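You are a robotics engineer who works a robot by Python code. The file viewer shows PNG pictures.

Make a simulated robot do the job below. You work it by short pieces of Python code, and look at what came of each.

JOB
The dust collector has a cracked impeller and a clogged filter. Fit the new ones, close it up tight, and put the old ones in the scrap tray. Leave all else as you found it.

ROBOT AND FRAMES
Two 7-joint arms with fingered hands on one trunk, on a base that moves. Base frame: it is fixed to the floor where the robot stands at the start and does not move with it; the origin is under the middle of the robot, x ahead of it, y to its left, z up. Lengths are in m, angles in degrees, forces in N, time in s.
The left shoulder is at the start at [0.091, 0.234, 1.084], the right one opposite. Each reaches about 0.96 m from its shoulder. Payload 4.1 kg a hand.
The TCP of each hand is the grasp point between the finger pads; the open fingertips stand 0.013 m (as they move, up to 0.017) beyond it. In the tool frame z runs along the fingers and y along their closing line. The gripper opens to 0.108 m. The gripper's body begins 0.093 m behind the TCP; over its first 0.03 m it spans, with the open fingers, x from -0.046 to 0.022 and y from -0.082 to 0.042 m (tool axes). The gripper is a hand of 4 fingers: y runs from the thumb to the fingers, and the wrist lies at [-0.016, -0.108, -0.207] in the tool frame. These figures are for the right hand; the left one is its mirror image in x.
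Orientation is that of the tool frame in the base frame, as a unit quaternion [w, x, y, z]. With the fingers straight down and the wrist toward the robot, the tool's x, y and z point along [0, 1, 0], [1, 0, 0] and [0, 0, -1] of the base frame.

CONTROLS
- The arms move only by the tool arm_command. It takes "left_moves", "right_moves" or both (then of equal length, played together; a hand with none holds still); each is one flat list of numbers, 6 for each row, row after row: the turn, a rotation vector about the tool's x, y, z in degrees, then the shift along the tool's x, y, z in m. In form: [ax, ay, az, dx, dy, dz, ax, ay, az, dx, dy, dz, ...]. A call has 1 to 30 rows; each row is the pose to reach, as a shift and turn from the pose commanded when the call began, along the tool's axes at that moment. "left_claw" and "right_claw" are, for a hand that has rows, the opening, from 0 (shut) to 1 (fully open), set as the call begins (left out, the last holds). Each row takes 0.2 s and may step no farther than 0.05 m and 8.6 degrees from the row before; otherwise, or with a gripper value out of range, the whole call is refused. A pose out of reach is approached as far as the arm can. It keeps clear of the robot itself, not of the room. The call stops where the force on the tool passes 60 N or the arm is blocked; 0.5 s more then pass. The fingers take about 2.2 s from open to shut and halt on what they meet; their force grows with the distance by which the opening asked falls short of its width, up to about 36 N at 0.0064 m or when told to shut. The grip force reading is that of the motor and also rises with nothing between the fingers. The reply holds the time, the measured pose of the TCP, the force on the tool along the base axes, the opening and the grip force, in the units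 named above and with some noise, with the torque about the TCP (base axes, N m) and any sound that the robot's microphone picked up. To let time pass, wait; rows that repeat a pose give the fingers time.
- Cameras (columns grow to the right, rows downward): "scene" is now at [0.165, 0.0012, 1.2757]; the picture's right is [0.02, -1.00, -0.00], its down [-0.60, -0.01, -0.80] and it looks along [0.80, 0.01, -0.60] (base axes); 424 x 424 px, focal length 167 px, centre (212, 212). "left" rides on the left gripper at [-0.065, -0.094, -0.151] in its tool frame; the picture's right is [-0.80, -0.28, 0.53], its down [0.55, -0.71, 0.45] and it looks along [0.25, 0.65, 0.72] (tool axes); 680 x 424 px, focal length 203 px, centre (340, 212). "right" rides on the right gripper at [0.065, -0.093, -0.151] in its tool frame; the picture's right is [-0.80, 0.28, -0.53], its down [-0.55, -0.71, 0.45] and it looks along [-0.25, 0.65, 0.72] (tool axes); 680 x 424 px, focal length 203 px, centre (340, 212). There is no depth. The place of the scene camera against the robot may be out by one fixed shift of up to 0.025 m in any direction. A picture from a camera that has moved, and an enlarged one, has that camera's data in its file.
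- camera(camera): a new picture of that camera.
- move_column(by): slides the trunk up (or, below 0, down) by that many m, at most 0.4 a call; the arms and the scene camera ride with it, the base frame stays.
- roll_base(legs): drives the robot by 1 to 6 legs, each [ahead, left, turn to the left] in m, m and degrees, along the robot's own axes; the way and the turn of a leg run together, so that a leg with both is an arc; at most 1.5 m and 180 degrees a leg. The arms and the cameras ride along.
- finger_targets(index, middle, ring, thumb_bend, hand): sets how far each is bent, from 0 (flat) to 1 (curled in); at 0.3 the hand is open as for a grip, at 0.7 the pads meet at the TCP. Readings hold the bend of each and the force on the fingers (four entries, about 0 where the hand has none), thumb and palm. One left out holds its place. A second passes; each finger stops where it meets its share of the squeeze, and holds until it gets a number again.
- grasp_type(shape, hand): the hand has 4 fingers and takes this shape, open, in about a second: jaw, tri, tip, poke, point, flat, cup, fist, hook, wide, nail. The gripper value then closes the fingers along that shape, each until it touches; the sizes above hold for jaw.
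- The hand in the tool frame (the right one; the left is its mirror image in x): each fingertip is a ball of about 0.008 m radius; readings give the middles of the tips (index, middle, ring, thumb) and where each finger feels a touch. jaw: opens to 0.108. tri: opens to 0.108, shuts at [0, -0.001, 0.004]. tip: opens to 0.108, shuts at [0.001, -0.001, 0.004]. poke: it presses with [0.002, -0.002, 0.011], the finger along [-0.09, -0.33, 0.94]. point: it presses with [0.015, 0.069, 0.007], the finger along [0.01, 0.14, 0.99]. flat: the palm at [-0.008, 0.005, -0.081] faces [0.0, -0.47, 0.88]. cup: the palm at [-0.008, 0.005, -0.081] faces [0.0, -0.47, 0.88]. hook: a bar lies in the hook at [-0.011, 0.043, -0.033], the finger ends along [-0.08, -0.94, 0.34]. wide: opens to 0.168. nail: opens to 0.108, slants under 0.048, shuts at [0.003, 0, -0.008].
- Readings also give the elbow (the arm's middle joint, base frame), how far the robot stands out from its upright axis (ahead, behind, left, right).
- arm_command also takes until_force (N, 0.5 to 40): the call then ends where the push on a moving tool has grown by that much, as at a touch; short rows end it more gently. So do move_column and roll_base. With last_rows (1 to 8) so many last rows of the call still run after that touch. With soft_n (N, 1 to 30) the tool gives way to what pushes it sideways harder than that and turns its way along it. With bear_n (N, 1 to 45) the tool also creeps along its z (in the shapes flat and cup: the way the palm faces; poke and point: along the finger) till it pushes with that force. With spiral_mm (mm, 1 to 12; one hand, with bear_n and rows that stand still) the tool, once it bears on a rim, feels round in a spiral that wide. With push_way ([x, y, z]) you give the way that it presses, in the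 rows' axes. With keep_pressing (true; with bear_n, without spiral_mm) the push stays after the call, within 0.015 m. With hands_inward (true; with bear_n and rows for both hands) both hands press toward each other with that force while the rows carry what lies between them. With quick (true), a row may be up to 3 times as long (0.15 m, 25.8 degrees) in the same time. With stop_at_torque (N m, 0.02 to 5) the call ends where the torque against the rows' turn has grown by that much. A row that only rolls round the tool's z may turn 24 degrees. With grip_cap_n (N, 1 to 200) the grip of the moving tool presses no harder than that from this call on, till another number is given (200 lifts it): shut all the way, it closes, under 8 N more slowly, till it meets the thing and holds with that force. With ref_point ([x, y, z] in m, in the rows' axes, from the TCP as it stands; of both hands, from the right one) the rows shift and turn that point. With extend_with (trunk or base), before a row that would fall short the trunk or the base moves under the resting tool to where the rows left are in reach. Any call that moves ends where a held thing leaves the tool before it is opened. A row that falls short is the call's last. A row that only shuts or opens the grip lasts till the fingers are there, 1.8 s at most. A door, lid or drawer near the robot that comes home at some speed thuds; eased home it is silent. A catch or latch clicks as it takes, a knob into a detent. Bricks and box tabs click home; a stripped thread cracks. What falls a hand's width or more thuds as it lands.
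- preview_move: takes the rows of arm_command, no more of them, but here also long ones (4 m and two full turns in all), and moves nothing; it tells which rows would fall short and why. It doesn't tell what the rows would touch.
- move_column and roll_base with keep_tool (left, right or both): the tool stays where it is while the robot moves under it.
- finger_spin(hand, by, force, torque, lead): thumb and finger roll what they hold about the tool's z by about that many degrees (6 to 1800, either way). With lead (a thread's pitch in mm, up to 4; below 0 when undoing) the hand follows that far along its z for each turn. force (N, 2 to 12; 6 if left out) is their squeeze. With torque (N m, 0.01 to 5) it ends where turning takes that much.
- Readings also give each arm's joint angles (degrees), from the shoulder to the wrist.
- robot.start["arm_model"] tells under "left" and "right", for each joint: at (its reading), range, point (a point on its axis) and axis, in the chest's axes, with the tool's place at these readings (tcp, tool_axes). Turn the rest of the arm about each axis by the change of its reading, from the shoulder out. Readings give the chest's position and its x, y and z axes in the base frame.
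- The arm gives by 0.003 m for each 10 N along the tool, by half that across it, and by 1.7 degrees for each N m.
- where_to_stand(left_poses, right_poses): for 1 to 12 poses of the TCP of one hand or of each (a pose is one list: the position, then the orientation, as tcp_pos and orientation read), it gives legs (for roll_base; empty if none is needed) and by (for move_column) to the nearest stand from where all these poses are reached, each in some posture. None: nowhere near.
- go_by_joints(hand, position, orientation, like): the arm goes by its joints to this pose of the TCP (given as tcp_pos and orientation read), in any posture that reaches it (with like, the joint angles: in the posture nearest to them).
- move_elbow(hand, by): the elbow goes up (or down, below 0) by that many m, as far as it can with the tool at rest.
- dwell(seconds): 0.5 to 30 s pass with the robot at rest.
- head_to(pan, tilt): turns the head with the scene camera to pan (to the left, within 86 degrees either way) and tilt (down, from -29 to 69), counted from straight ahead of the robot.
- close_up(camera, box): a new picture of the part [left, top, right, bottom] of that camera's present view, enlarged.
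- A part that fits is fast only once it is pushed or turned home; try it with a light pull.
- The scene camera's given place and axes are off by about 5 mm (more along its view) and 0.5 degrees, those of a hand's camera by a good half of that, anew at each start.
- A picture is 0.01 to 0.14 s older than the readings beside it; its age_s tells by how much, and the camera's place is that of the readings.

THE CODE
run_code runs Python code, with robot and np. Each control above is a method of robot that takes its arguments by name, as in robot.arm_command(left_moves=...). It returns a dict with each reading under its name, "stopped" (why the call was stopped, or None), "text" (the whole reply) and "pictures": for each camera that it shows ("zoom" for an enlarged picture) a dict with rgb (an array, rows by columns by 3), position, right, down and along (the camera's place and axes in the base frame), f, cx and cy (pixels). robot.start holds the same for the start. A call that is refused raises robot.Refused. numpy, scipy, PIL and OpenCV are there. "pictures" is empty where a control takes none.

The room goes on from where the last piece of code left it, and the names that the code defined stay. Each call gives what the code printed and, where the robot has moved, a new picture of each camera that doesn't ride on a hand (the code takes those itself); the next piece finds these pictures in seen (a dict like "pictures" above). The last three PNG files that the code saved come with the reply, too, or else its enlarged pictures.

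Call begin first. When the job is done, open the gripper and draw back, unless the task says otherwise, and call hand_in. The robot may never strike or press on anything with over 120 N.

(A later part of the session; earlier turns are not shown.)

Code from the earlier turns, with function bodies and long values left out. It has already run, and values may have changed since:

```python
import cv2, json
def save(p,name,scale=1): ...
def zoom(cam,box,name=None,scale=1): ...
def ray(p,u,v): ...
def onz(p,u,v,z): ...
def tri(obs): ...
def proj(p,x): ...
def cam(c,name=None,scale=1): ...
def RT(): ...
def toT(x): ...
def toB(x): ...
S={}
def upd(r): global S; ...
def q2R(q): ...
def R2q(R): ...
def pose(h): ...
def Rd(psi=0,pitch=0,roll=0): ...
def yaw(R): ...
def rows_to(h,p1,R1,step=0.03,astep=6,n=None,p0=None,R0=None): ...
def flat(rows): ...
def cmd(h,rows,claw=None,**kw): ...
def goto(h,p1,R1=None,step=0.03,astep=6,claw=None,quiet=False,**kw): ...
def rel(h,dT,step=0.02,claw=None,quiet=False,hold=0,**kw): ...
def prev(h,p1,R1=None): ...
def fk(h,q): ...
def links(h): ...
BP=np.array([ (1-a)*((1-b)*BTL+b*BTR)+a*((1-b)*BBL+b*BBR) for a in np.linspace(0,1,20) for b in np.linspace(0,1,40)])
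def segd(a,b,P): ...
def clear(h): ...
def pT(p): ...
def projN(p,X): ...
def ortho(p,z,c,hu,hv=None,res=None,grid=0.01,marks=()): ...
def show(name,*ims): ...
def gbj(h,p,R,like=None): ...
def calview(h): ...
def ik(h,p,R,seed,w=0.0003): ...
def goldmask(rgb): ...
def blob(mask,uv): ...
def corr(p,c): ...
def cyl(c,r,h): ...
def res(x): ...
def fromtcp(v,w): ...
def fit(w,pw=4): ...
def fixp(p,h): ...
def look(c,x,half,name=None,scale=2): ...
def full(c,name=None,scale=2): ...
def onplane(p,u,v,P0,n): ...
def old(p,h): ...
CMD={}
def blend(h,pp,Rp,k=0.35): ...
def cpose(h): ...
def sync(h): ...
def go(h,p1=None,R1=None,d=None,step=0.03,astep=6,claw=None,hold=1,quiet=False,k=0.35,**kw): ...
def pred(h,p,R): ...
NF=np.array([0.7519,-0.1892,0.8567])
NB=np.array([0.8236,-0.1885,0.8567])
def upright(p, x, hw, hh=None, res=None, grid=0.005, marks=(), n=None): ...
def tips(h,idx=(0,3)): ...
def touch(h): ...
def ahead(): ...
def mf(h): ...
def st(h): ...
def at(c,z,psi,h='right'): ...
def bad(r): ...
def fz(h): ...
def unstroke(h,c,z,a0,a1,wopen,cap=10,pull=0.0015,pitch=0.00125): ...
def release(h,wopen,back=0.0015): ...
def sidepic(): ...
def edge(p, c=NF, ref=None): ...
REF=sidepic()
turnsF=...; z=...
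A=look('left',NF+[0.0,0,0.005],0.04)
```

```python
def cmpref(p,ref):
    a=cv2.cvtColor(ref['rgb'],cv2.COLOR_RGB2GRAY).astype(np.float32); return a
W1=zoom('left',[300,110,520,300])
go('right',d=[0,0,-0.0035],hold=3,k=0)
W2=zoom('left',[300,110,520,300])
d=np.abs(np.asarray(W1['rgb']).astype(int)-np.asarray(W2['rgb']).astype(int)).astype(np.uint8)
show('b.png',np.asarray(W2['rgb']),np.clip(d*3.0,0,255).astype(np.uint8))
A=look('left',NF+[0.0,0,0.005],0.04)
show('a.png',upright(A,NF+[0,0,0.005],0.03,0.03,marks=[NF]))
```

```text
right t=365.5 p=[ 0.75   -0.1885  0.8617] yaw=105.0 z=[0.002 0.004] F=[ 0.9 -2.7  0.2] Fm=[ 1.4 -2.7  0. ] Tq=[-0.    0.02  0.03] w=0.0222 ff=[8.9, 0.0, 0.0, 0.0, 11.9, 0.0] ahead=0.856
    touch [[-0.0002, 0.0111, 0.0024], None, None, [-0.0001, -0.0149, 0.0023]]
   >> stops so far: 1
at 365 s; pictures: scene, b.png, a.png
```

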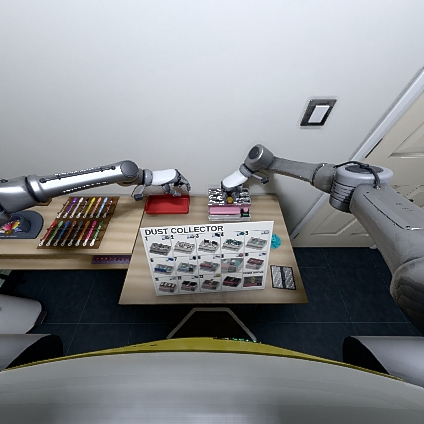

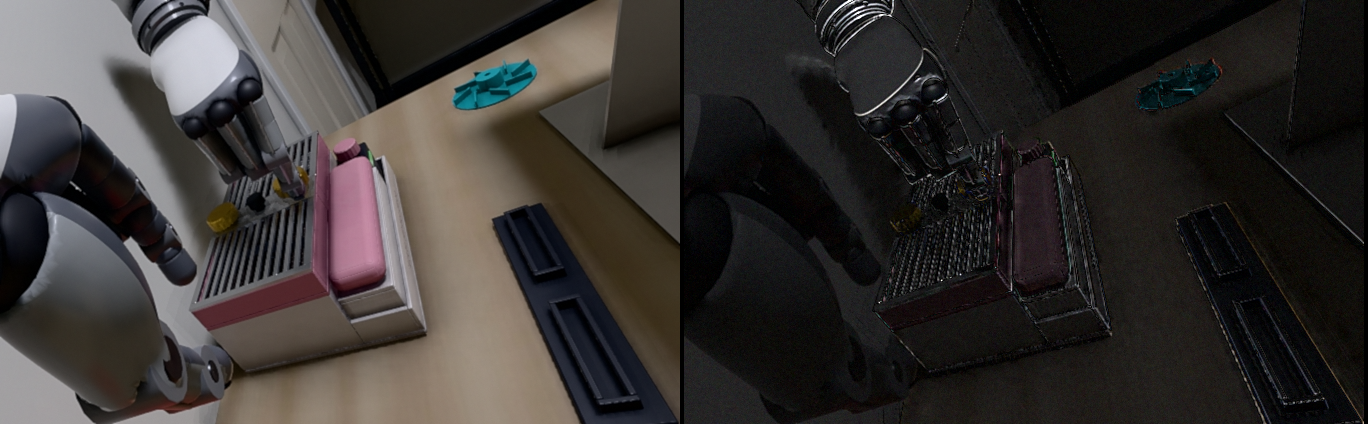

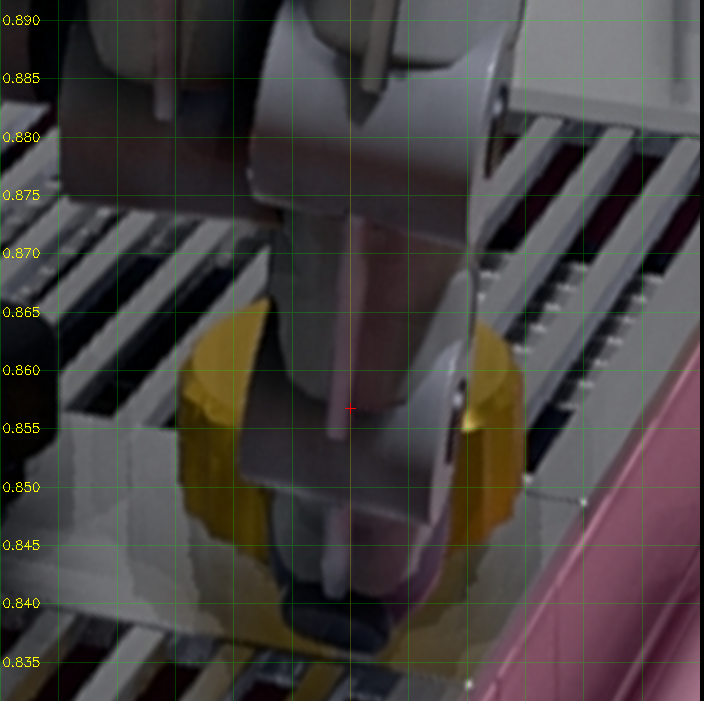

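```python
def unscrew(h,c,z,a0,a1,wopen,n,cap=12,pitch=0.001,test=True):
    done=0
    for i in range(n):
        r=go(h,*at(c,z,a0,h),astep=8,hold=1,claw=wopen/0.108,quiet=True)
        if bad(r): st(h); return 'bad',z,done
        r=go(h,claw=0,hold=2,grip_cap_n=cap,k=0,quiet=True); f0=mf(h)
        z+=pitch*abs(a1-a0)/360
        r=go(h,*at(c,z,a1,h),astep=6,hold=3,k=0,quiet=True); done+=abs(a1-a0)
        if bad(r): st(h); return 'bad',z,done
        f1=mf(h);tq=toT(S[h+'_torque'])[2]; fs=[];up=0
        if test:
            for d in (0.0018,0.0012,0.0012,0.0012):
                r=go(h,d=[0,0,d],hold=3,k=0,quiet=True); up+=d; fs.append(round(float(mf(h)[2]),1))
                if fs[-1]<-1.3 or r['stopped']: break
            else:
                st(h); print(fs); return 'free',z,done
        t=touch(h)
        print('z %.4f'%z,'F',f0.round(1),f1.round(1),fs,'tq %.2f'%tq,'w',S[h+'_grip_width'],t and (t[0],t[3]),'ahead %.3f'%ahead())
        release(h,wopen,up)
    return 'more',z,done
release('right',0.040,0)
res_,z,dn=unscrew('right',NF,0.8618,52,105,0.040,12); turnsF+=dn; print(res_,z,turnsF)
A=look('left',NF+[0.0,0,0.005],0.04)
show('a.png',upright(A,NF+[0,0,0.005],0.03,0.03,marks=[NF]))
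```

```text
z 0.8619 F [0.  0.  0.1] [-0.4 -1.6  0.3] [-4.4] tq -0.02 w 0.022 ([-0.0015, 0.0131, 0.0034], [-0.0013, -0.0148, 0.0022]) ahead 0.856
z 0.8621 F [0.5 0.1 0. ] [ 2.6 -2.9 -1.3] [-3.3] tq -0.05 w 0.0239 ([-0.0014, 0.0127, 0.0031], [-0.0002, -0.0145, 0.0023]) ahead 0.856
z 0.8622 F [-0.1  0.   0.1] [-1.  -2.9  0.2] [-3.3] tq -0.05 w 0.0236 ([0.0001, 0.0131, 0.0022], [-0.002, -0.0155, 0.0016]) ahead 0.857
z 0.8624 F [ 0.1 -0.1  0. ] [-0.4 -3.1  0.2] [-2.2] tq -0.06 w 0.0226 ([0.0003, 0.0116, 0.0034], [0.0001, -0.015, 0.0019]) ahead 0.856
z 0.8625 F [ 0.3 -0.2  0.1] [ 0.8 -3.3  0.2] [-1.5] tq -0.03 w 0.0215 ([-0.0009, 0.0112, 0.0027], [-0.0015, -0.0142, 0.0029]) ahead 0.856
z 0.8627 F [0.  0.3 0. ] [-1.5 -2.1 -0.2] [-2.9] tq -0.07 w 0.022 ([-0.0016, 0.0118, 0.0043], [0.0005, -0.0144, 0.0042]) ahead 0.856
z 0.8628 F [ 0.3  1.2 -0. ] [-0.7 -0.8  0.1] [-4.3] tq -0.02 w 0.0234 ([-0.0011, 0.0127, 0.003], [-0.0007, -0.0153, 0.0023]) ahead 0.856
z 0.8630 F [-0.1  0.6 -0. ] [ 0.7 -1.7 -0.4] [-2.4] tq -0.04 w 0.0234 ([-0.0012, 0.0121, 0.0031], [-0.0005, -0.0151, 0.0031]) ahead 0.857
z 0.8631 F [0.1 0.6 0.1] [-0.7 -1.8  0.2] [-4.3] tq 0.02 w 0.0225 ([-0.0004, 0.0131, 0.0022], [-0.0008, -0.0139, 0.0022]) ahead 0.858
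right t=476.6 p=[ 0.7511 -0.1901  0.8683] yaw=104.9 z=[ 0.002 -0.004] F=[ 0.6  0.5 -0.1] Fm=[-0.2  0.1 -0.7] Tq=[-0.02  0.    0.01] w=0.0251 ff=[4.3, 0.0, 0.0, 0.0, 4.2, 0.0] ahead=0.858
    touch [[-0.0011, 0.0131, 0.0037], None, None, [-0.0004, -0.0154, 0.0029]]
   >> stops so far: 1
[-0.2, -0.8, -0.5, -0.7]
free 0.8632722222222219 1730
at 477 s; pictures: scene, a.png
```

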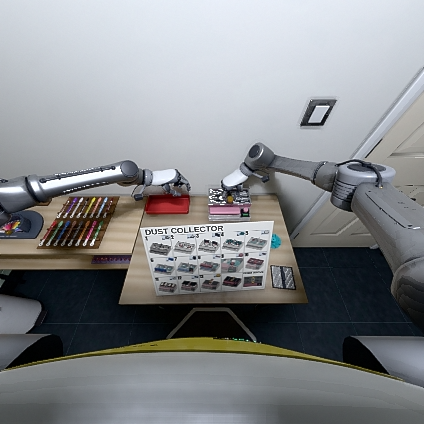

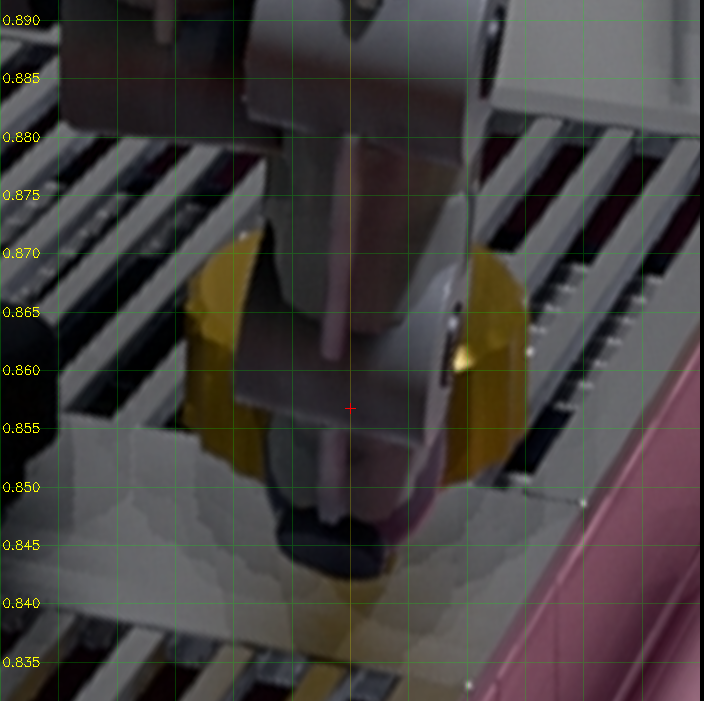

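```python
ZF_free=z
go('right',d=[0,0,0.012],step=0.003,hold=1,k=0)
go('right',*at(NF,0.91,70),step=0.008,astep=5)
A=look('left',NF+[0.0,0,0.02],0.05,'b.png');B=look('right',NF+[0,0,0.02],0.04,'c.png')
show('a.png',upright(A,NF+[0,0,0.02],0.04,0.04,marks=[NF]))
```

```text
right t=478.3 p=[ 0.7522 -0.1904  0.8806] yaw=104.9 z=[ 0.002 -0.004] F=[ 0.6 -0.2 -0.5] Fm=[ 0.6 -0.2 -0.5] Tq=[-0.03 -0.01 -0.01] w=0.0252 ff=[10.6, 0.0, 0.1, 0.0, 10.5, 0.0] ahead=0.860
    touch [[-0.0001, 0.0128, 0.0024], None, None, [-0.0005, -0.0149, 0.0018]]
   >> stops so far: 1
right t=480.6 p=[ 0.7506 -0.1886  0.9114] yaw=70.1 z=[-0.001 -0.004] F=[ 0.5 -0.5 -1.2] Fm=[ 0.5 -0.5 -1.2] Tq=[ 0.02 -0.03 -0.02] w=0.0252 ff=[4.3, 0.1, 0.0, 0.0, 4.5, 0.0] ahead=0.820
    touch [[0.0, 0.0136, 0.0037], None, None, [0.0005, -0.0143, 0.0015]]
   >> stops so far: 1
at 481 s; pictures: scene, b.png, c.png, a.png
```

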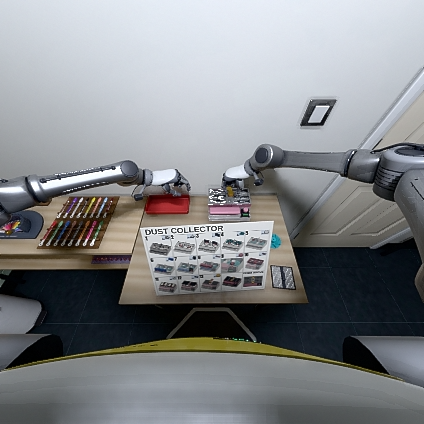

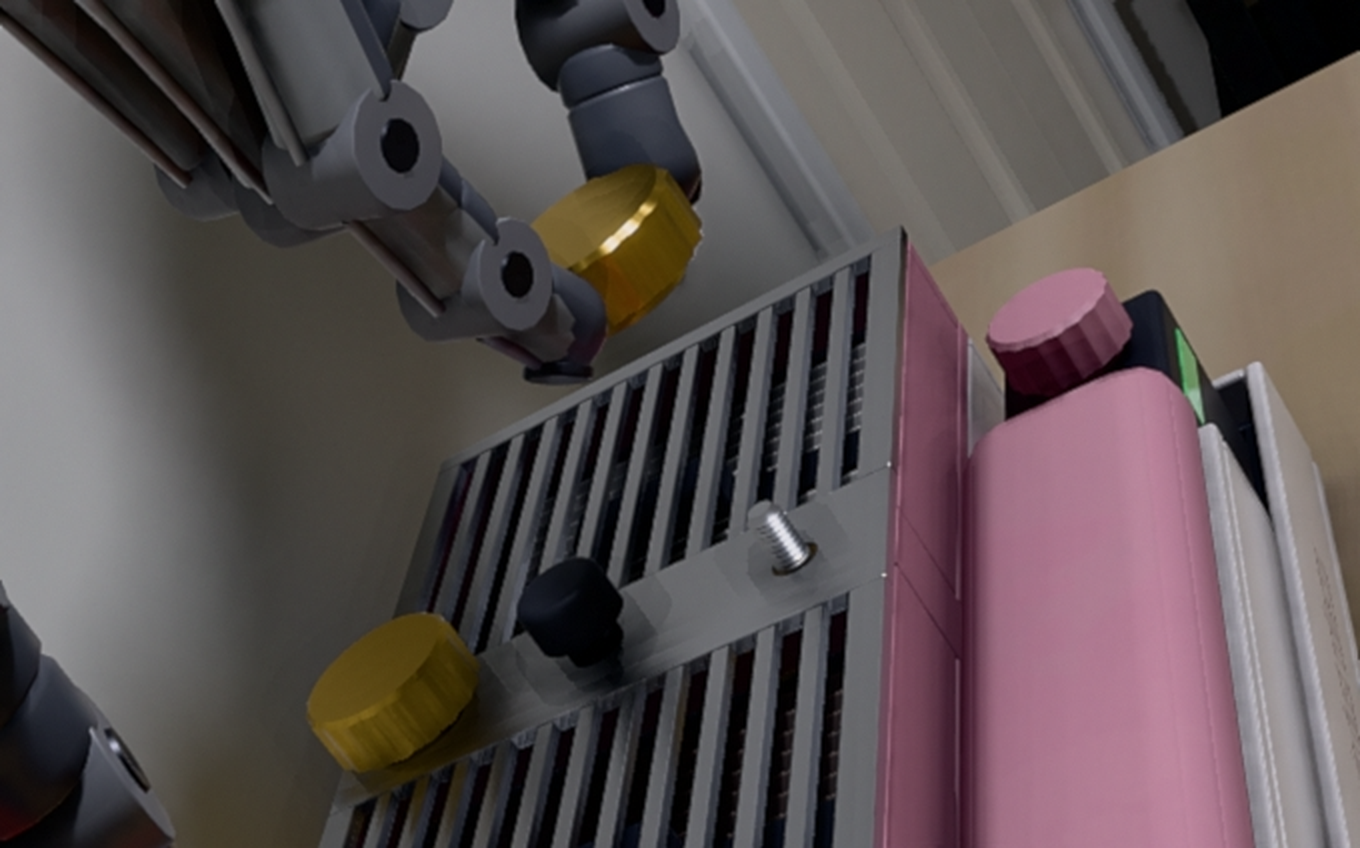

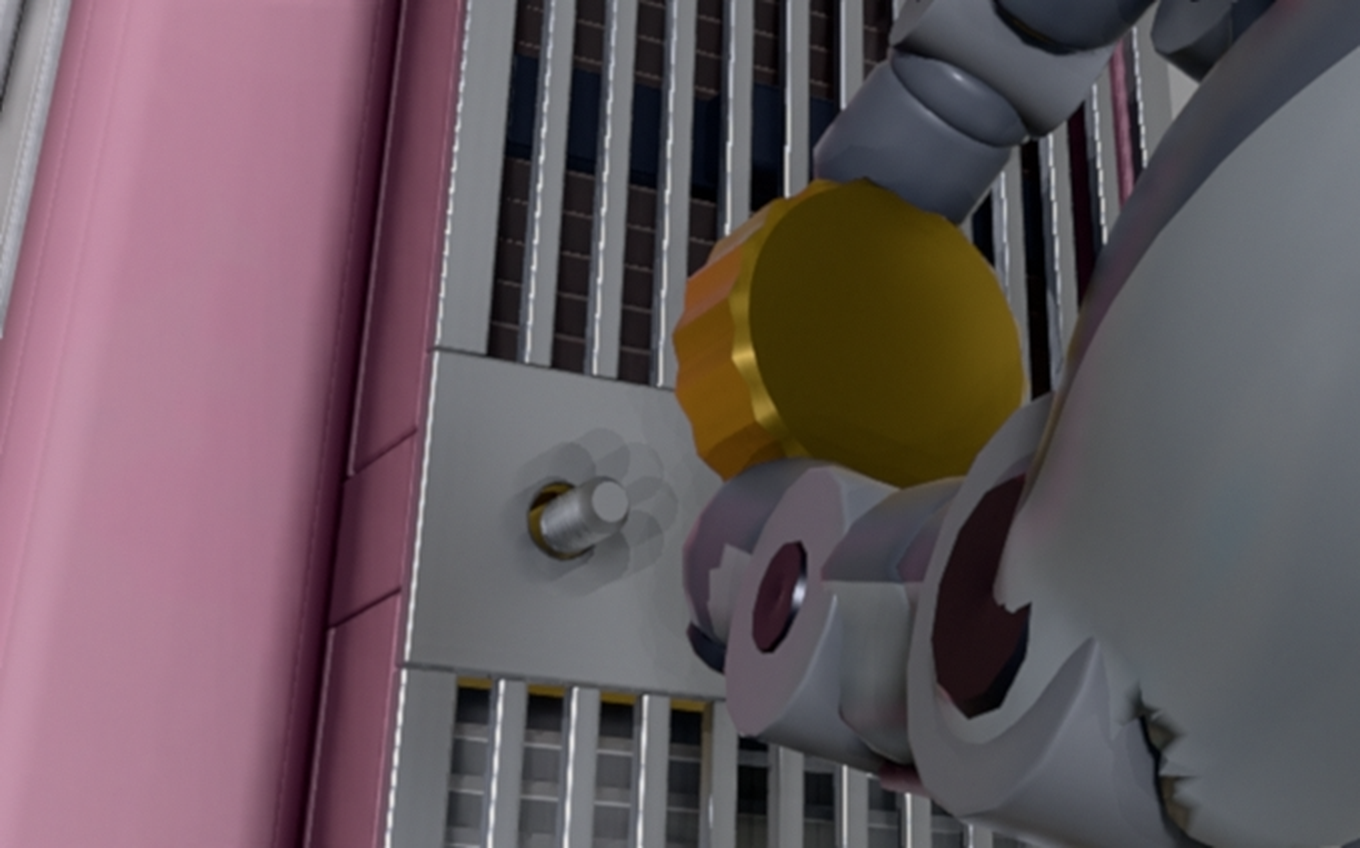

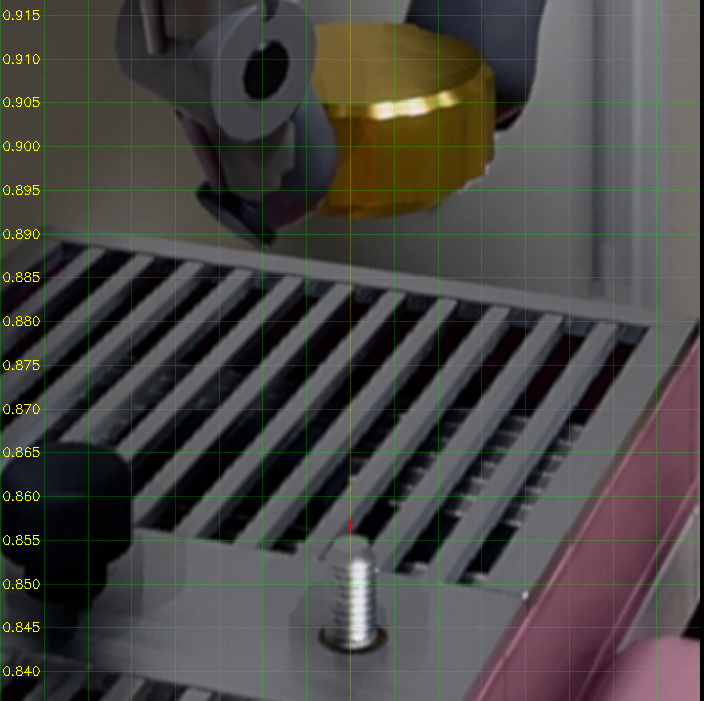

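```python
def down(h,dmax,step=0.001,fmax=1.0,dirn=(0,0,-1),verbose=True):
    dirn=np.asarray(dirn,float); log=[]
    go(h,hold=3,k=0,quiet=True); f0=mf(h); n=int(round(dmax/step)); hit=False
    for i in range(n):
        r=go(h,d=dirn*step,hold=2,k=0,quiet=True); f=mf(h)-f0
        log.append((round(float(pose(h)[0][2]),4),round(float(-f@dirn),1)))
        if -f@dirn>fmax or bad(r): hit=True; break
    if verbose: print('down',log[-8:],'cmd',cpose(h)[0],'hit',hit); st(h)
    return hit
STUDF_pics=(A,B)
P1=np.array([0.715,-0.415]);pred('right',np.r_[P1,0.775],Rd(70))
go('right',*at(P1,0.90,70),step=0.02); clear('right')
go('right',*at(P1,0.785,70),step=0.015); clear('right')
down('right',0.02,0.0012,1.2)
B=look('right',np.r_[P1,0.77],0.04,'c.png')
```

```text
pred right [ 41.  52. -72.  57. -50.  44.  89.] err 0.0000 elb [ 0.41 -0.59  1.14] wr [ 0.69 -0.52  0.98] board d: upper 0.33 fore 0.26 hand 0.28
right t=483.7 p=[ 0.7124 -0.4143  0.8998] yaw=70.2 z=[-0.001 -0.002] F=[-0.3 -0.8 -1.4] Fm=[-0.3 -0.8 -1.4] Tq=[-0.01  0.    0.02] w=0.0214 ff=[10.9, 0.0, 0.1, 0.1, 10.8, 0.1] ahead=0.792
    touch [[-0.0005, 0.0124, 0.0041], None, None, [0.0007, -0.0149, 0.0014]]
   >> stops so far: 1
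right q [50.1, 66.0, -75.1, 75.2, -52.3, 44.1, 103.0] elb [ 0.4  -0.64  1.23] wr [ 0.69 -0.52  1.11] board d: upper 0.39 fore 0.29 hand 0.24
right t=486.8 p=[ 0.7137 -0.4134  0.7827] yaw=70.2 z=[-0.001 -0.002] F=[ 0.4  0.3 -0.9] Fm=[ 0.4  0.3 -0.9] Tq=[-0.02 -0.    0.  ] w=0.0229 ff=[5.3, 0.0, 0.1, 0.0, 5.1, 0.0] ahead=0.792
    touch [[-0.0003, 0.013, 0.0033], None, None, [0.0001, -0.0153, 0.0021]]
   >> stops so far: 1
right q [42.4, 54.4, -74.0, 60.0, -49.1, 42.2, 90.1] elb [ 0.41 -0.6   1.15] wr [ 0.69 -0.52  0.99] board d: upper 0.34 fore 0.26 hand 0.27
down [(0.7813, 0.1), (0.7805, 0.4), (0.7787, 0.4), (0.7773, 0.4), (0.776, 0.0), (0.7749, 0.6), (0.7745, -0.1), (0.7738, 2.1)] cmd [ 0.7141 -0.4139  0.7722] hit True
right t=499.1 p=[ 0.7141 -0.4146  0.7738] yaw=69.8 z=[0. 0.] F=[ 0.2 -0.4  1.9] Fm=[ 0.  -0.3  1.3] Tq=[ 0.05 -0.01  0.02] w=0.0231 ff=[7.5, 0.0, 0.0, 0.1, 5.4, 0.1] ahead=0.792
    touch [[0.0008, 0.0154, 0.0059], None, None, [-0.0003, -0.0151, 0.0017]]
   >> stops so far: 1
at 499 s; pictures: scene, c.png
```

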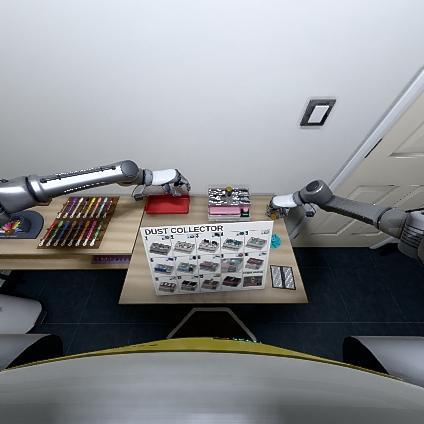

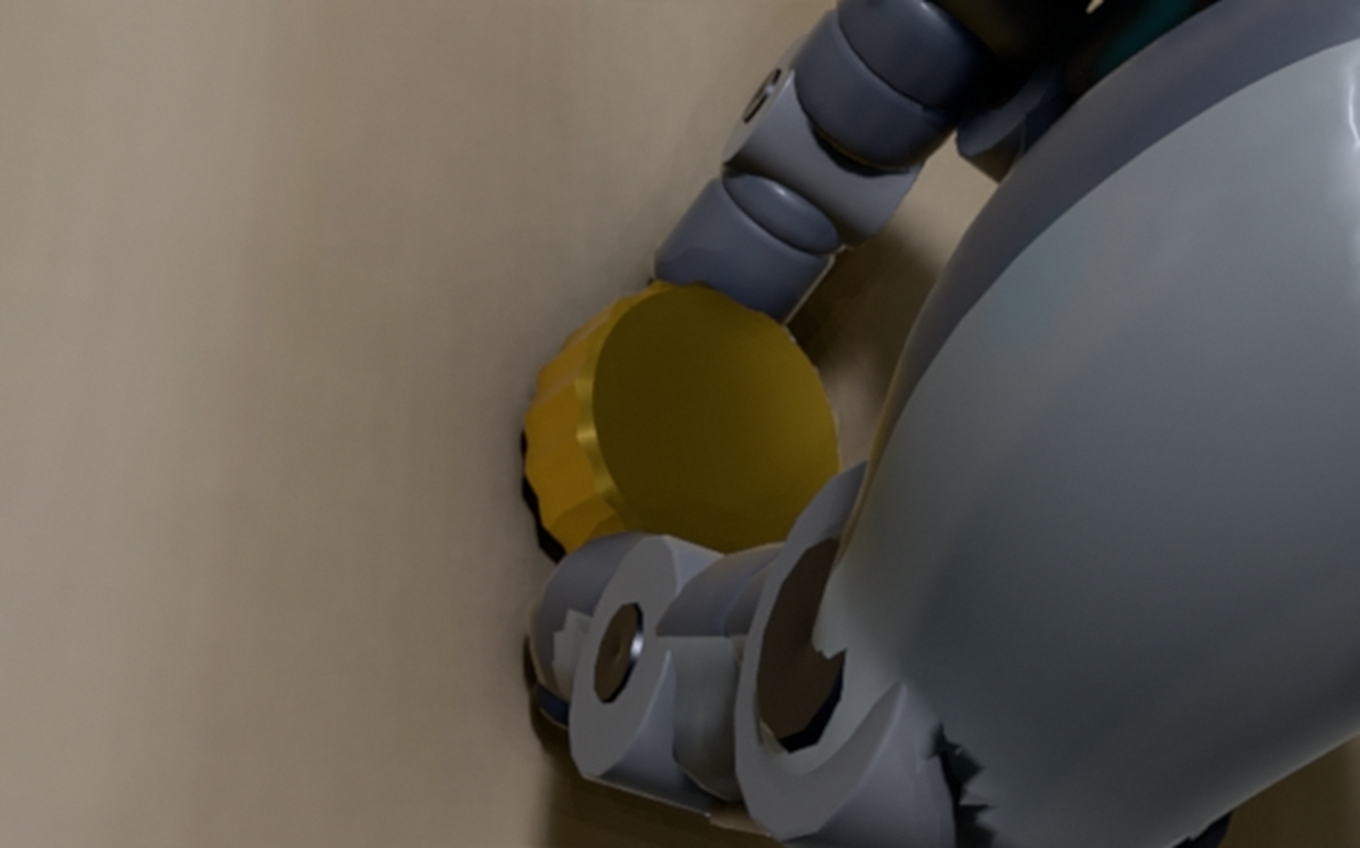

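```python
ZT=0.7595
go('right',d=[0,0,0.0008],claw=0.04/0.108,hold=3,k=0)
go('right',d=[0,0,0.05],step=0.012)
B=look('right',np.r_[P1,0.77],0.04)
show('a.png',ortho(B,ZT+0.0125,P1,0.035,grid=0.005,marks=[(P1[0],P1[1],0.0143)]))
go('right',[0.66,-0.44,0.98],Rd(60)); clear('right')
go('right',[0.62,-0.46,1.12],Rd(40)); clear('right')
q,e,pts=ik('right',np.array([0.64,-0.42,1.12]),Rd(0),[55,60,-55,125,42,-82,75]); print(q,e,pts[3])
q0=np.array(S['right_joint angles'])
for a in np.linspace(0,1,7):
    pts,R=fk('right',q0+(q-q0)*a); print(pts[3],pts[5],pts[7])
```

```text
right t=501.0 p=[ 0.7143 -0.4142  0.7738] yaw=69.8 z=[0. 0.] F=[-0.5 -0.2 -0.2] Fm=[0.  0.1 0.3] Tq=[ 0.    0.01 -0.03] w=0.0417 ff=[0.1, 0.0, 0.1, 0.0, 0.1, 0.1] ahead=0.792
   >> stops so far: 1
right t=502.4 p=[ 0.7146 -0.4166  0.8246] yaw=69.8 z=[0. 0.] F=[ 0.2  0.3 -1.1] Fm=[ 0.2  0.3 -1.1] Tq=[ 0.01  0.01 -0.02] w=0.0413 ff=[0.1, 0.0, 0.0, 0.0, 0.0, 0.1] ahead=0.792
   >> stops so far: 1
right t=504.2 p=[ 0.6625 -0.4394  0.979 ] yaw=60.1 z=[0.003 0.003] F=[ 0.6  0.4 -0.2] Fm=[ 0.6  0.4 -0.2] Tq=[-0.    0.03 -0.01] w=0.0413 ff=[0.0, 0.0, 0.0, 0.0, 0.0, 0.0] ahead=0.792
   >> stops so far: 1
right q [51.6, 81.6, -75.5, 93.9, -55.1, 37.1, 119.3] elb [ 0.34 -0.69  1.3 ] wr [ 0.62 -0.54  1.19] board d: upper 0.43 fore 0.31 hand 0.20
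right t=506.0 p=[ 0.6201 -0.4603  1.12  ] yaw=40.2 z=[0. 0.] F=[-0.9  0.9 -0.1] Fm=[-0.9  0.9 -0.1] Tq=[-0.01  0.    0.02] w=0.0413 ff=[0.0, 0.0, 0.0, 0.0, 0.1, 0.1] ahead=0.792
   >> stops so far: 1
right q [63.8, 100.0, -75.3, 110.3, -65.2, 38.0, 154.1] elb [ 0.26 -0.7   1.4 ] wr [ 0.54 -0.54  1.33] board d: upper 0.45 fore 0.39 hand 0.21
[ 45.2782  85.992  -48.9278 139.4347  51.4155 -70.4294  72.1847] 9.1266655141152e-06 [ 0.3114 -0.6986  1.3226]
[ 0.2604 -0.7023  1.404 ] [ 0.5424 -0.543   1.3293] [ 0.6154 -0.4606  1.1226]
[ 0.2721 -0.7021  1.3934] [ 0.5429 -0.5139  1.3428] [ 0.6537 -0.374   1.1912]
[ 0.2827 -0.7017  1.3814] [ 0.5432 -0.4927  1.3524] [ 0.6915 -0.3401  1.2547]
[ 0.292  -0.7012  1.3683] [ 0.5435 -0.4769  1.3561] [ 0.7246 -0.3489  1.2808]
[ 0.2999 -0.7005  1.354 ] [ 0.5429 -0.4637  1.3528] [ 0.7376 -0.3772  1.2556]
[ 0.3064 -0.6996  1.3387] [ 0.5397 -0.4507  1.3426] [ 0.7121 -0.4034  1.1914]
[ 0.3114 -0.6986  1.3226] [ 0.5318 -0.4362  1.327 ] [ 0.64 -0.42  1.12]
at 506 s; pictures: scene, a.png
```

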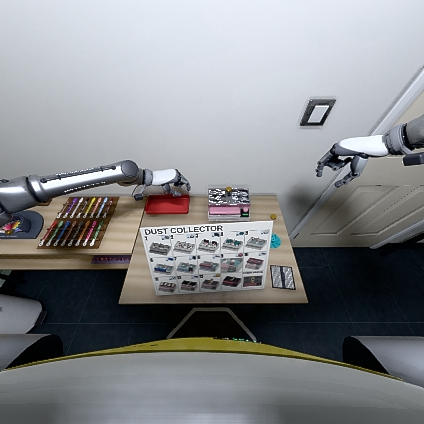

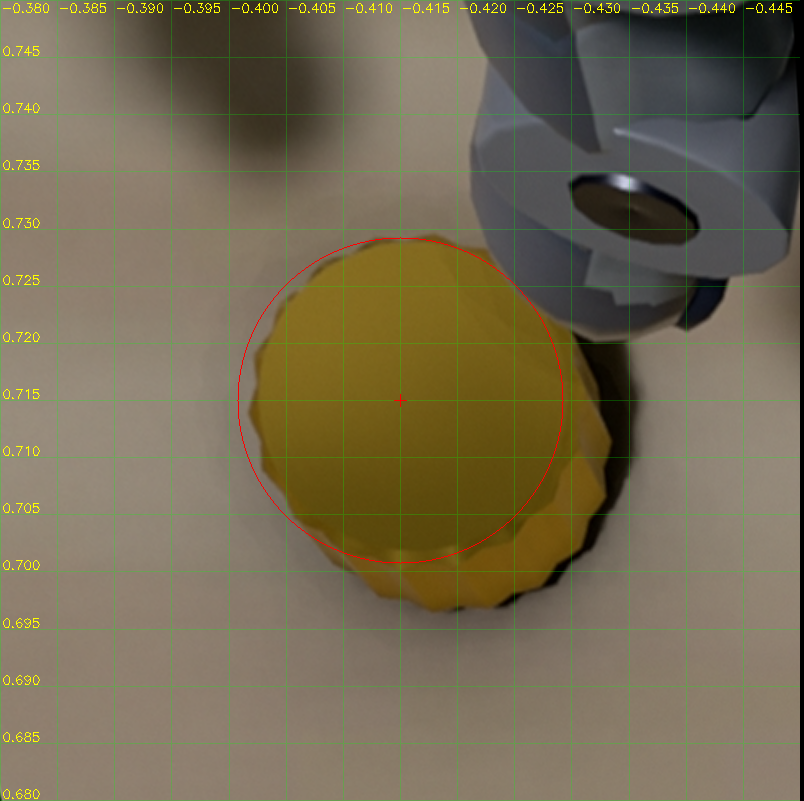

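```python
go('left',[0.70,0.10,0.98],Rd(-70,-15),quiet=True)
gbj('right',[0.64,-0.42,1.12],Rd(0),like=q); CMD['right']=(np.array([0.64,-0.42,1.12]),Rd(0))
go('right',[0.76,-0.25,1.0],Rd(0),quiet=True)
c=np.array([0.79,-0.1885])
for ps in (15,0,-15,-30,-45,-60,-70):
    r=go('right',*at(c,0.92,ps),quiet=True,claw=0.038/0.108)
    print(ps,'ahead-TCP %.4f'%(ahead()-pose('right')[0][0]),end=' ');clear('right')
    if bad(r): break
```

```text
right t=510.3 p=[ 0.6404 -0.4193  1.1201] yaw=-0.0 z=[0.002 0.001] F=[-0.2  0.3  0. ] Fm=[-0.2  0.3  0. ] Tq=[ 0.04 -0.01  0.  ] w=0.0413 ff=[0.0, 0.0, 0.0, 0.0, 0.0, 0.1] ahead=0.754
   >> stops so far: 1
right q [47.5, 88.0, -49.7, 140.4, 53.1, -69.7, 72.7] elb [ 0.31 -0.7   1.33] wr [ 0.53 -0.44  1.33] board d: upper 0.44 fore 0.33 hand 0.19
15 ahead-TCP 0.0579 right q [54.8, 40.1, -70.3, 100.4, 31.5, -63.6, 64.4] elb [ 0.49 -0.51  1.15] wr [ 0.69 -0.23  1.13] board d: upper 0.25 fore 0.14 hand 0.19
0 ahead-TCP 0.0590 right q [54.1, 36.4, -69.4, 99.3, 26.7, -74.4, 77.5] elb [ 0.49 -0.49  1.14] wr [ 0.68 -0.2   1.13] board d: upper 0.22 fore 0.13 hand 0.19
-15 ahead-TCP 0.0599 right q [53.3, 31.9, -67.4, 97.1, 23.6, -85.6, 88.9] elb [ 0.5  -0.46  1.12] wr [ 0.68 -0.17  1.13] board d: upper 0.19 fore 0.12 hand 0.19
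-30 ahead-TCP 0.0575 right q [54.1, 27.3, -66.3, 93.1, 23.2, -95.7, 99.4] elb [ 0.5  -0.43  1.11] wr [ 0.69 -0.15  1.13] board d: upper 0.16 fore 0.11 hand 0.20
-45 ahead-TCP 0.0514 right q [54.2, 22.1, -63.2, 87.6, 23.0, -105.0, 108.6] elb [ 0.51 -0.4   1.1 ] wr [ 0.7  -0.12  1.13] board d: upper 0.13 fore 0.09 hand 0.21
-60 ahead-TCP 0.0474 right q [55.0, 17.2, -60.4, 80.8, 23.8, -112.6, 118.6] elb [ 0.51 -0.37  1.1 ] wr [ 0.72 -0.1   1.13] board d: upper 0.10 fore 0.08 hand 0.22
-70 ahead-TCP 0.0452 right q [56.9, 15.2, -60.2, 76.6, 27.2, -116.0, 126.9] elb [ 0.52 -0.35  1.11] wr [ 0.73 -0.09  1.13] board d: upper 0.10 fore 0.09 hand 0.24
at 521 s; pictures: scene
```

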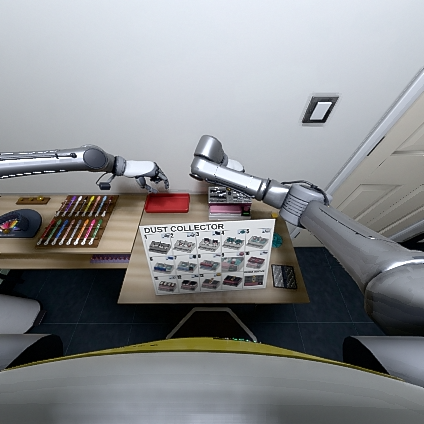

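```python
go('right',[0.76,-0.22,0.98],Rd(-45),quiet=True); clear('right')
upd(robot.move_elbow(hand='right',by=0.12)); st('right'); clear('right')
upd(robot.move_column(by=0.05)); print(S['stopped'])
upd(robot.roll_base(legs=[[0,0.10,0]])); print(S['stopped'],toT(np.r_[S['robot x, y, heading'][:2],0]),S['robot x, y, heading'][2])
sync('left');sync('right'); st('right');clear('right');st('left')
for ps in (-38,-55,-70): pred('right',*at(NB,0.86,ps))
```

```text
right q [55.9, 30.0, -62.2, 102.5, 29.1, -113.3, 112.0] elb [ 0.51 -0.45  1.13] wr [ 0.67 -0.15  1.19] board d: upper 0.19 fore 0.14 hand 0.20
right t=523.6 p=[ 0.7596 -0.2189  0.9815] yaw=-44.9 z=[0.002 0.001] F=[-0.3  0.4 -0.7] Fm=[-0.3  0.4 -0.7] Tq=[-0.05  0.   -0.01] w=0.0386 ff=[0.0, 0.0, 0.0, 0.1, 0.0, 0.0] ahead=0.811
   >> stops so far: 1
right q [73.1, 38.4, -84.8, 106.0, 47.5, -99.8, 129.4] elb [ 0.54 -0.47  1.25] wr [ 0.67 -0.15  1.19] board d: upper 0.28 fore 0.21 hand 0.20
None
None [0.0998 0.0005 0.    ] 14.3
right t=526.6 p=[ 0.7597 -0.1196  1.0312] yaw=-44.9 z=[-0.001  0.002] F=[-0.6 -1.4  0.4] Fm=[-0.6 -1.4  0.4] Tq=[ 0.01 -0.01 -0.02] w=0.0386 ff=[0.0, 0.0, 0.1, 0.1, 0.1, 0.0] ahead=0.809
   >> stops so far: 1
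right q [73.3, 38.7, -84.6, 106.3, 47.8, -100.0, 129.2] elb [ 0.54 -0.37  1.3 ] wr [ 0.67 -0.05  1.24] board d: upper 0.28 fore 0.25 hand 0.23
left t=526.6 p=[0.7011 0.1986 1.0289] yaw=-69.9 z=[ 0.086 -0.246] F=[-1.   1.1  0.3] Fm=[-1.   1.1  0.3] Tq=[ 0.01  0.01 -0.03] w=0.0349 ff=[0.0, 0.0, 0.0, 0.1, 0.0, 0.0] ahead=0.809
   >> stops so far: 1
pred right [ 63.  34. -95.  79.  36. -71. 118.] err 0.0000 elb [ 0.52 -0.36  1.22] wr [ 0.73 -0.13  1.07] board d: upper 0.20 fore 0.15 hand 0.22
pred right [ 63.  29. -92.  73.  42. -80. 128.] err 0.0000 elb [ 0.53 -0.33  1.21] wr [ 0.75 -0.11  1.07] board d: upper 0.18 fore 0.15 hand 0.24
pred right [ 64.  24. -89.  65.  48. -87. 135.] err 0.0000 elb [ 0.53 -0.3   1.2 ] wr [ 0.77 -0.09  1.07] board d: upper 0.17 fore 0.16 hand 0.26
at 527 s; pictures: scene
```

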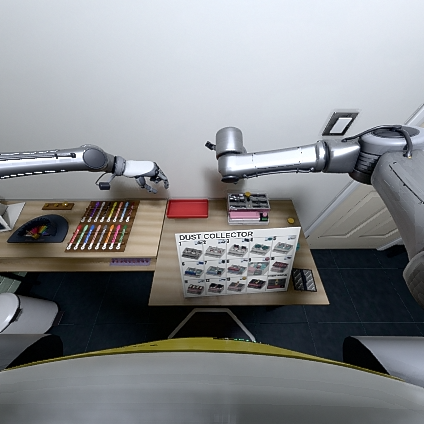

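```python
_go=go
class Halt(Exception): pass
def cl(h):
    pts,R=fk(h,S[h+'_joint angles']); return min(segd(pts[1],pts[3],BP)-0.015,segd(pts[3],pts[5],BP))
GUARD=0.095
def go(h,*a,**kw):
    c0=cl(h)
    r=_go(h,*a,**kw)
    c1=cl(h)
    if 'leant' in r['text']: st(h); clear(h); raise Halt('leant')
    if c1<GUARD and c1<c0-0.001: clear(h); raise Halt('near board %.3f'%c1)
    return r
go('left',[0.73,0.10,0.91],Rd(-75,-28),quiet=True); clear('left')
go('right',*at([0.80,-0.1885],0.93,-55),quiet=True); clear('right')
go('right',*at(NB,0.885,-55),step=0.01,hold=2); clear('right')
A=look('left',NB+[0,0,0.015],0.05,'b.png');B=look('right',NB,0.04)
show('a.png',upright(A,NB+[0,0,0.015],0.06,0.045,marks=tips('right')+[NB]),ortho(B,0.8575,NB,0.035,grid=0.005,marks=[(NB[0],NB[1],0.0143)]))
```

```text
left q [43.2, 48.1, -59.0, 90.1, 121.5, -30.0, -67.6] elb [0.43 0.48 1.17] wr [0.69 0.29 1.04] board d: upper 0.37 fore 0.25 hand 0.23
right q [66.0, 36.2, -87.8, 88.8, 43.1, -90.6, 130.0] elb [ 0.53 -0.37  1.24] wr [ 0.72 -0.11  1.14] board d: upper 0.23 fore 0.19 hand 0.23
right t=532.4 p=[ 0.8249 -0.1883  0.8837] yaw=-55.1 z=[-0.001 -0.006] F=[-0.6 -0.8 -1. ] Fm=[-0.2 -0.1 -0.7] Tq=[-0.01  0.05  0.  ] w=0.0386 ff=[0.0, 0.1, 0.0, 0.0, 0.1, 0.0] ahead=0.870
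   >> stops so far: 1
right q [64.3, 31.3, -90.1, 77.5, 41.8, -83.9, 127.8] elb [ 0.53 -0.34  1.22] wr [ 0.75 -0.11  1.09] board d: upper 0.20 fore 0.17 hand 0.24
at 532 s; pictures: scene, b.png, a.png
```

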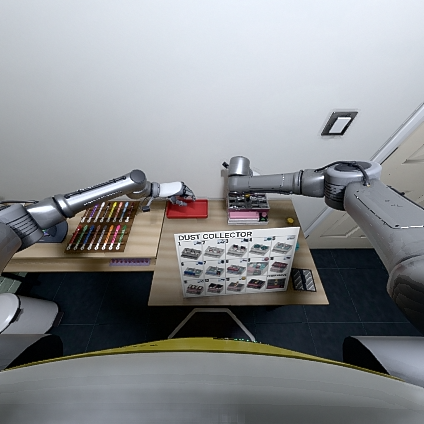

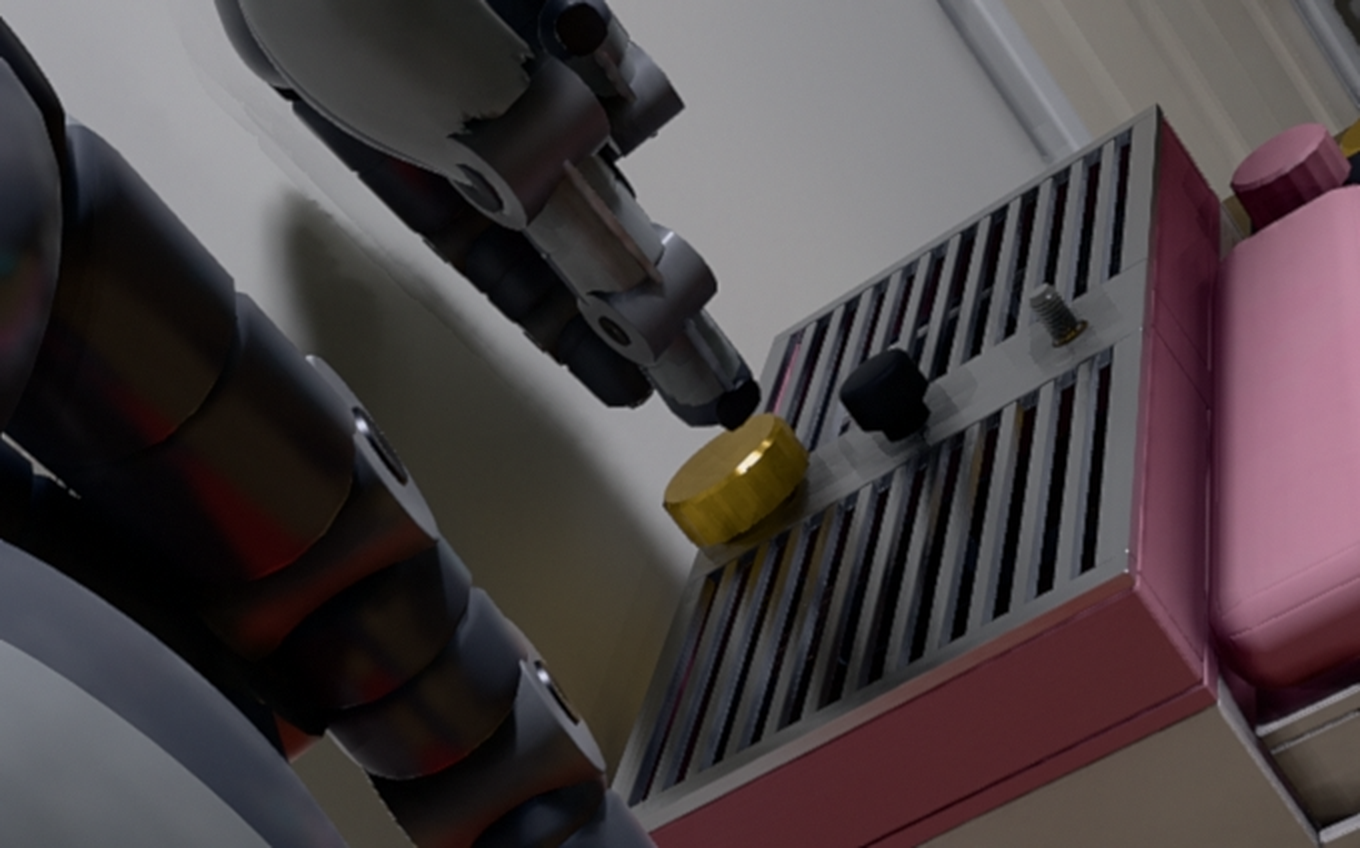

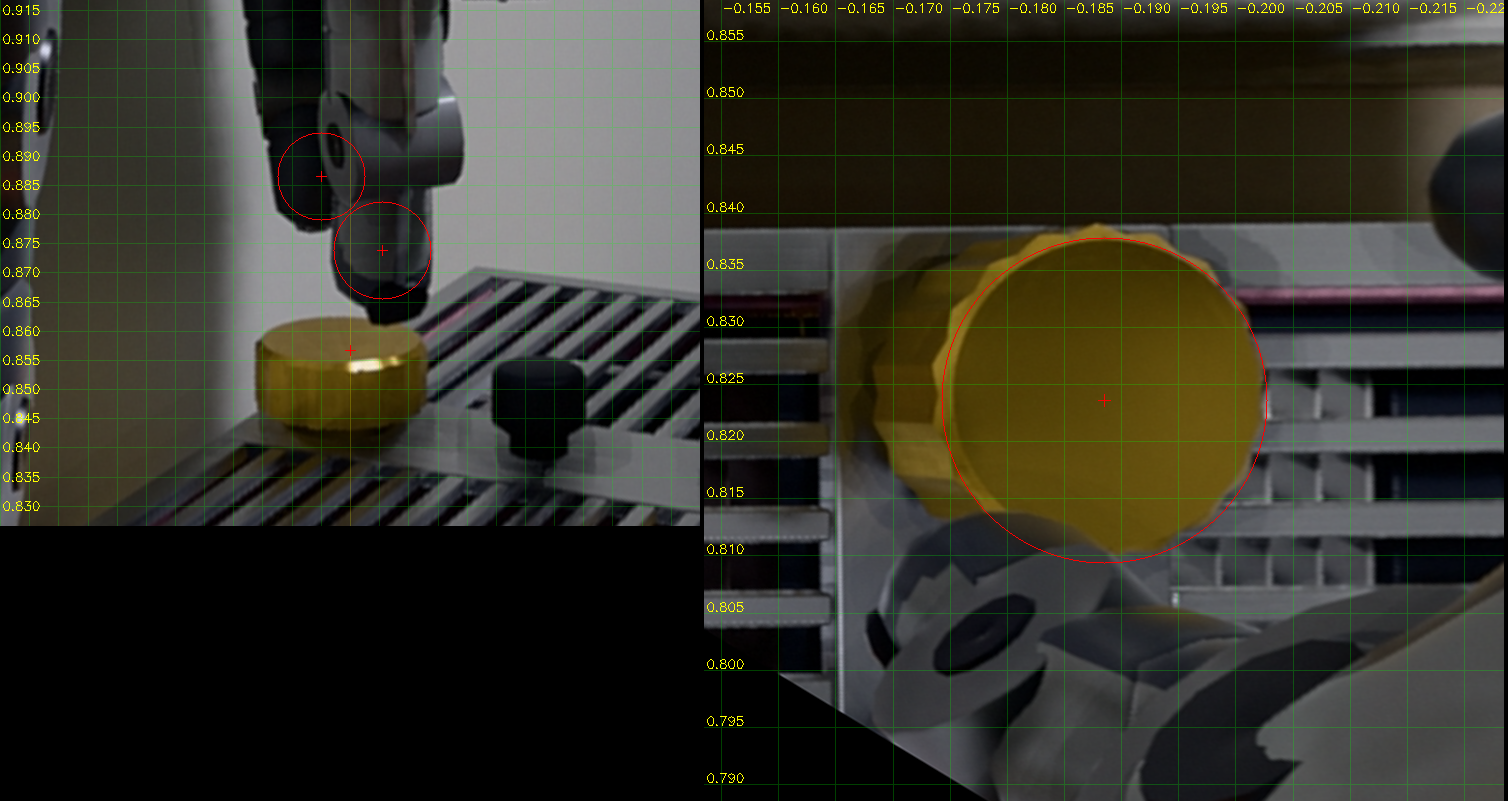

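```python
go('right',*at(NB,0.870,-68),step=0.008,astep=4,claw=0.039/0.108)
go('right',*at(NB,0.8598,-68),step=0.003,hold=3)
go('right',claw=0,hold=3,grip_cap_n=14,k=0)
B1=look('right',NB,0.025)
for ps in (-66,-64,-62,-59,-55,-50,-44,-38):
    go('right',*at(NB,0.8598,ps),astep=3,hold=2,k=0,quiet=True)
    print(ps,'yaw %.1f'%yaw(pose('right')[1]),mf('right').round(1),toT(S['right_torque']).round(2),S['right_finger forces'],'%.3f'%ahead())
    if ps==-59: B2=look('right',NB,0.025)
B3=look('right',NB,0.025)
show('a.png',B1['rgb'][:,120:560],B2['rgb'][:,120:560],B3['rgb'][:,120:560])
```

```text
right t=533.6 p=[ 0.8249 -0.1878  0.8691] yaw=-67.7 z=[-0.001  0.008] F=[0.6 0.3 0.8] Fm=[0.6 0.3 0.8] Tq=[-0.03 -0.   -0.01] w=0.0386 ff=[0.0, 0.0, 0.0, 0.0, 0.0, 0.1] ahead=0.867
   >> stops so far: 1
right t=535.0 p=[ 0.8255 -0.1889  0.8593] yaw=-68.0 z=[-0.002  0.006] F=[ 0.1 -0.1 -0.5] Fm=[ 0.2  0.2 -0.4] Tq=[ 0.    0.   -0.03] w=0.0386 ff=[0.1, 0.0, 0.1, 0.1, 0.1, 0.1] ahead=0.867
   >> stops so far: 1
right t=537.9 p=[ 0.8257 -0.1881  0.8597] yaw=-68.0 z=[-0.002  0.006] F=[-0.7 -1.2 -1.8] Fm=[-0.6 -0.2 -0.3] Tq=[-0.01 -0.01  0.03] w=0.0241 ff=[12.7, 0.1, 0.0, 0.1, 13.0, 0.1] ahead=0.867
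    touch [[-0.0003, 0.014, 0.0036], None, None, [0.0004, -0.0142, 0.0012]]
   >> stops so far: 1
-66 yaw -66.2 [-0.1 -0.6 -2.5] [-0.03  0.03 -0.01] [13.1, 0.1, 0.1, 0.1, 12.2, 0.1] 0.866
-64 yaw -64.2 [-1.1  0.5 -2.8] [0.02 0.05 0.  ] [12.2, 0.0, 0.0, 0.0, 13.1, 0.0] 0.868
-62 yaw -62.3 [-2.   1.5 -3.1] [ 0.04  0.01 -0.05] [11.6, 0.0, 0.1, 0.0, 13.2, 0.0] 0.869
-59 yaw -59.2 [ 0.5  1.7 -3. ] [ 0.    0.   -0.05] [12.4, 0.0, 0.0, 0.0, 12.0, 0.0] 0.869
-55 yaw -55.1 [ 1.2  0.7 -2.8] [-0.06 -0.   -0.04] [13.0, 0.0, 0.0, 0.0, 11.9, 0.0] 0.870
-50 yaw -50.2 [ 1.3 -0.3 -0.1] [ 0.01 -0.01 -0.02] [13.7, 0.1, 0.0, 0.1, 11.7, 0.1] 0.871
-44 yaw -44.1 [ 0.5  0.1 -1.5] [ 0.02  0.   -0.05] [13.2, 0.0, 0.0, 0.0, 11.9, 0.0] 0.872
-38 yaw -38.1 [ 0.6  0.  -0.6] [ 0.02  0.01 -0.02] [12.9, 0.1, 0.0, 0.0, 12.2, 0.0] 0.873
at 548 s; pictures: scene, a.png
```

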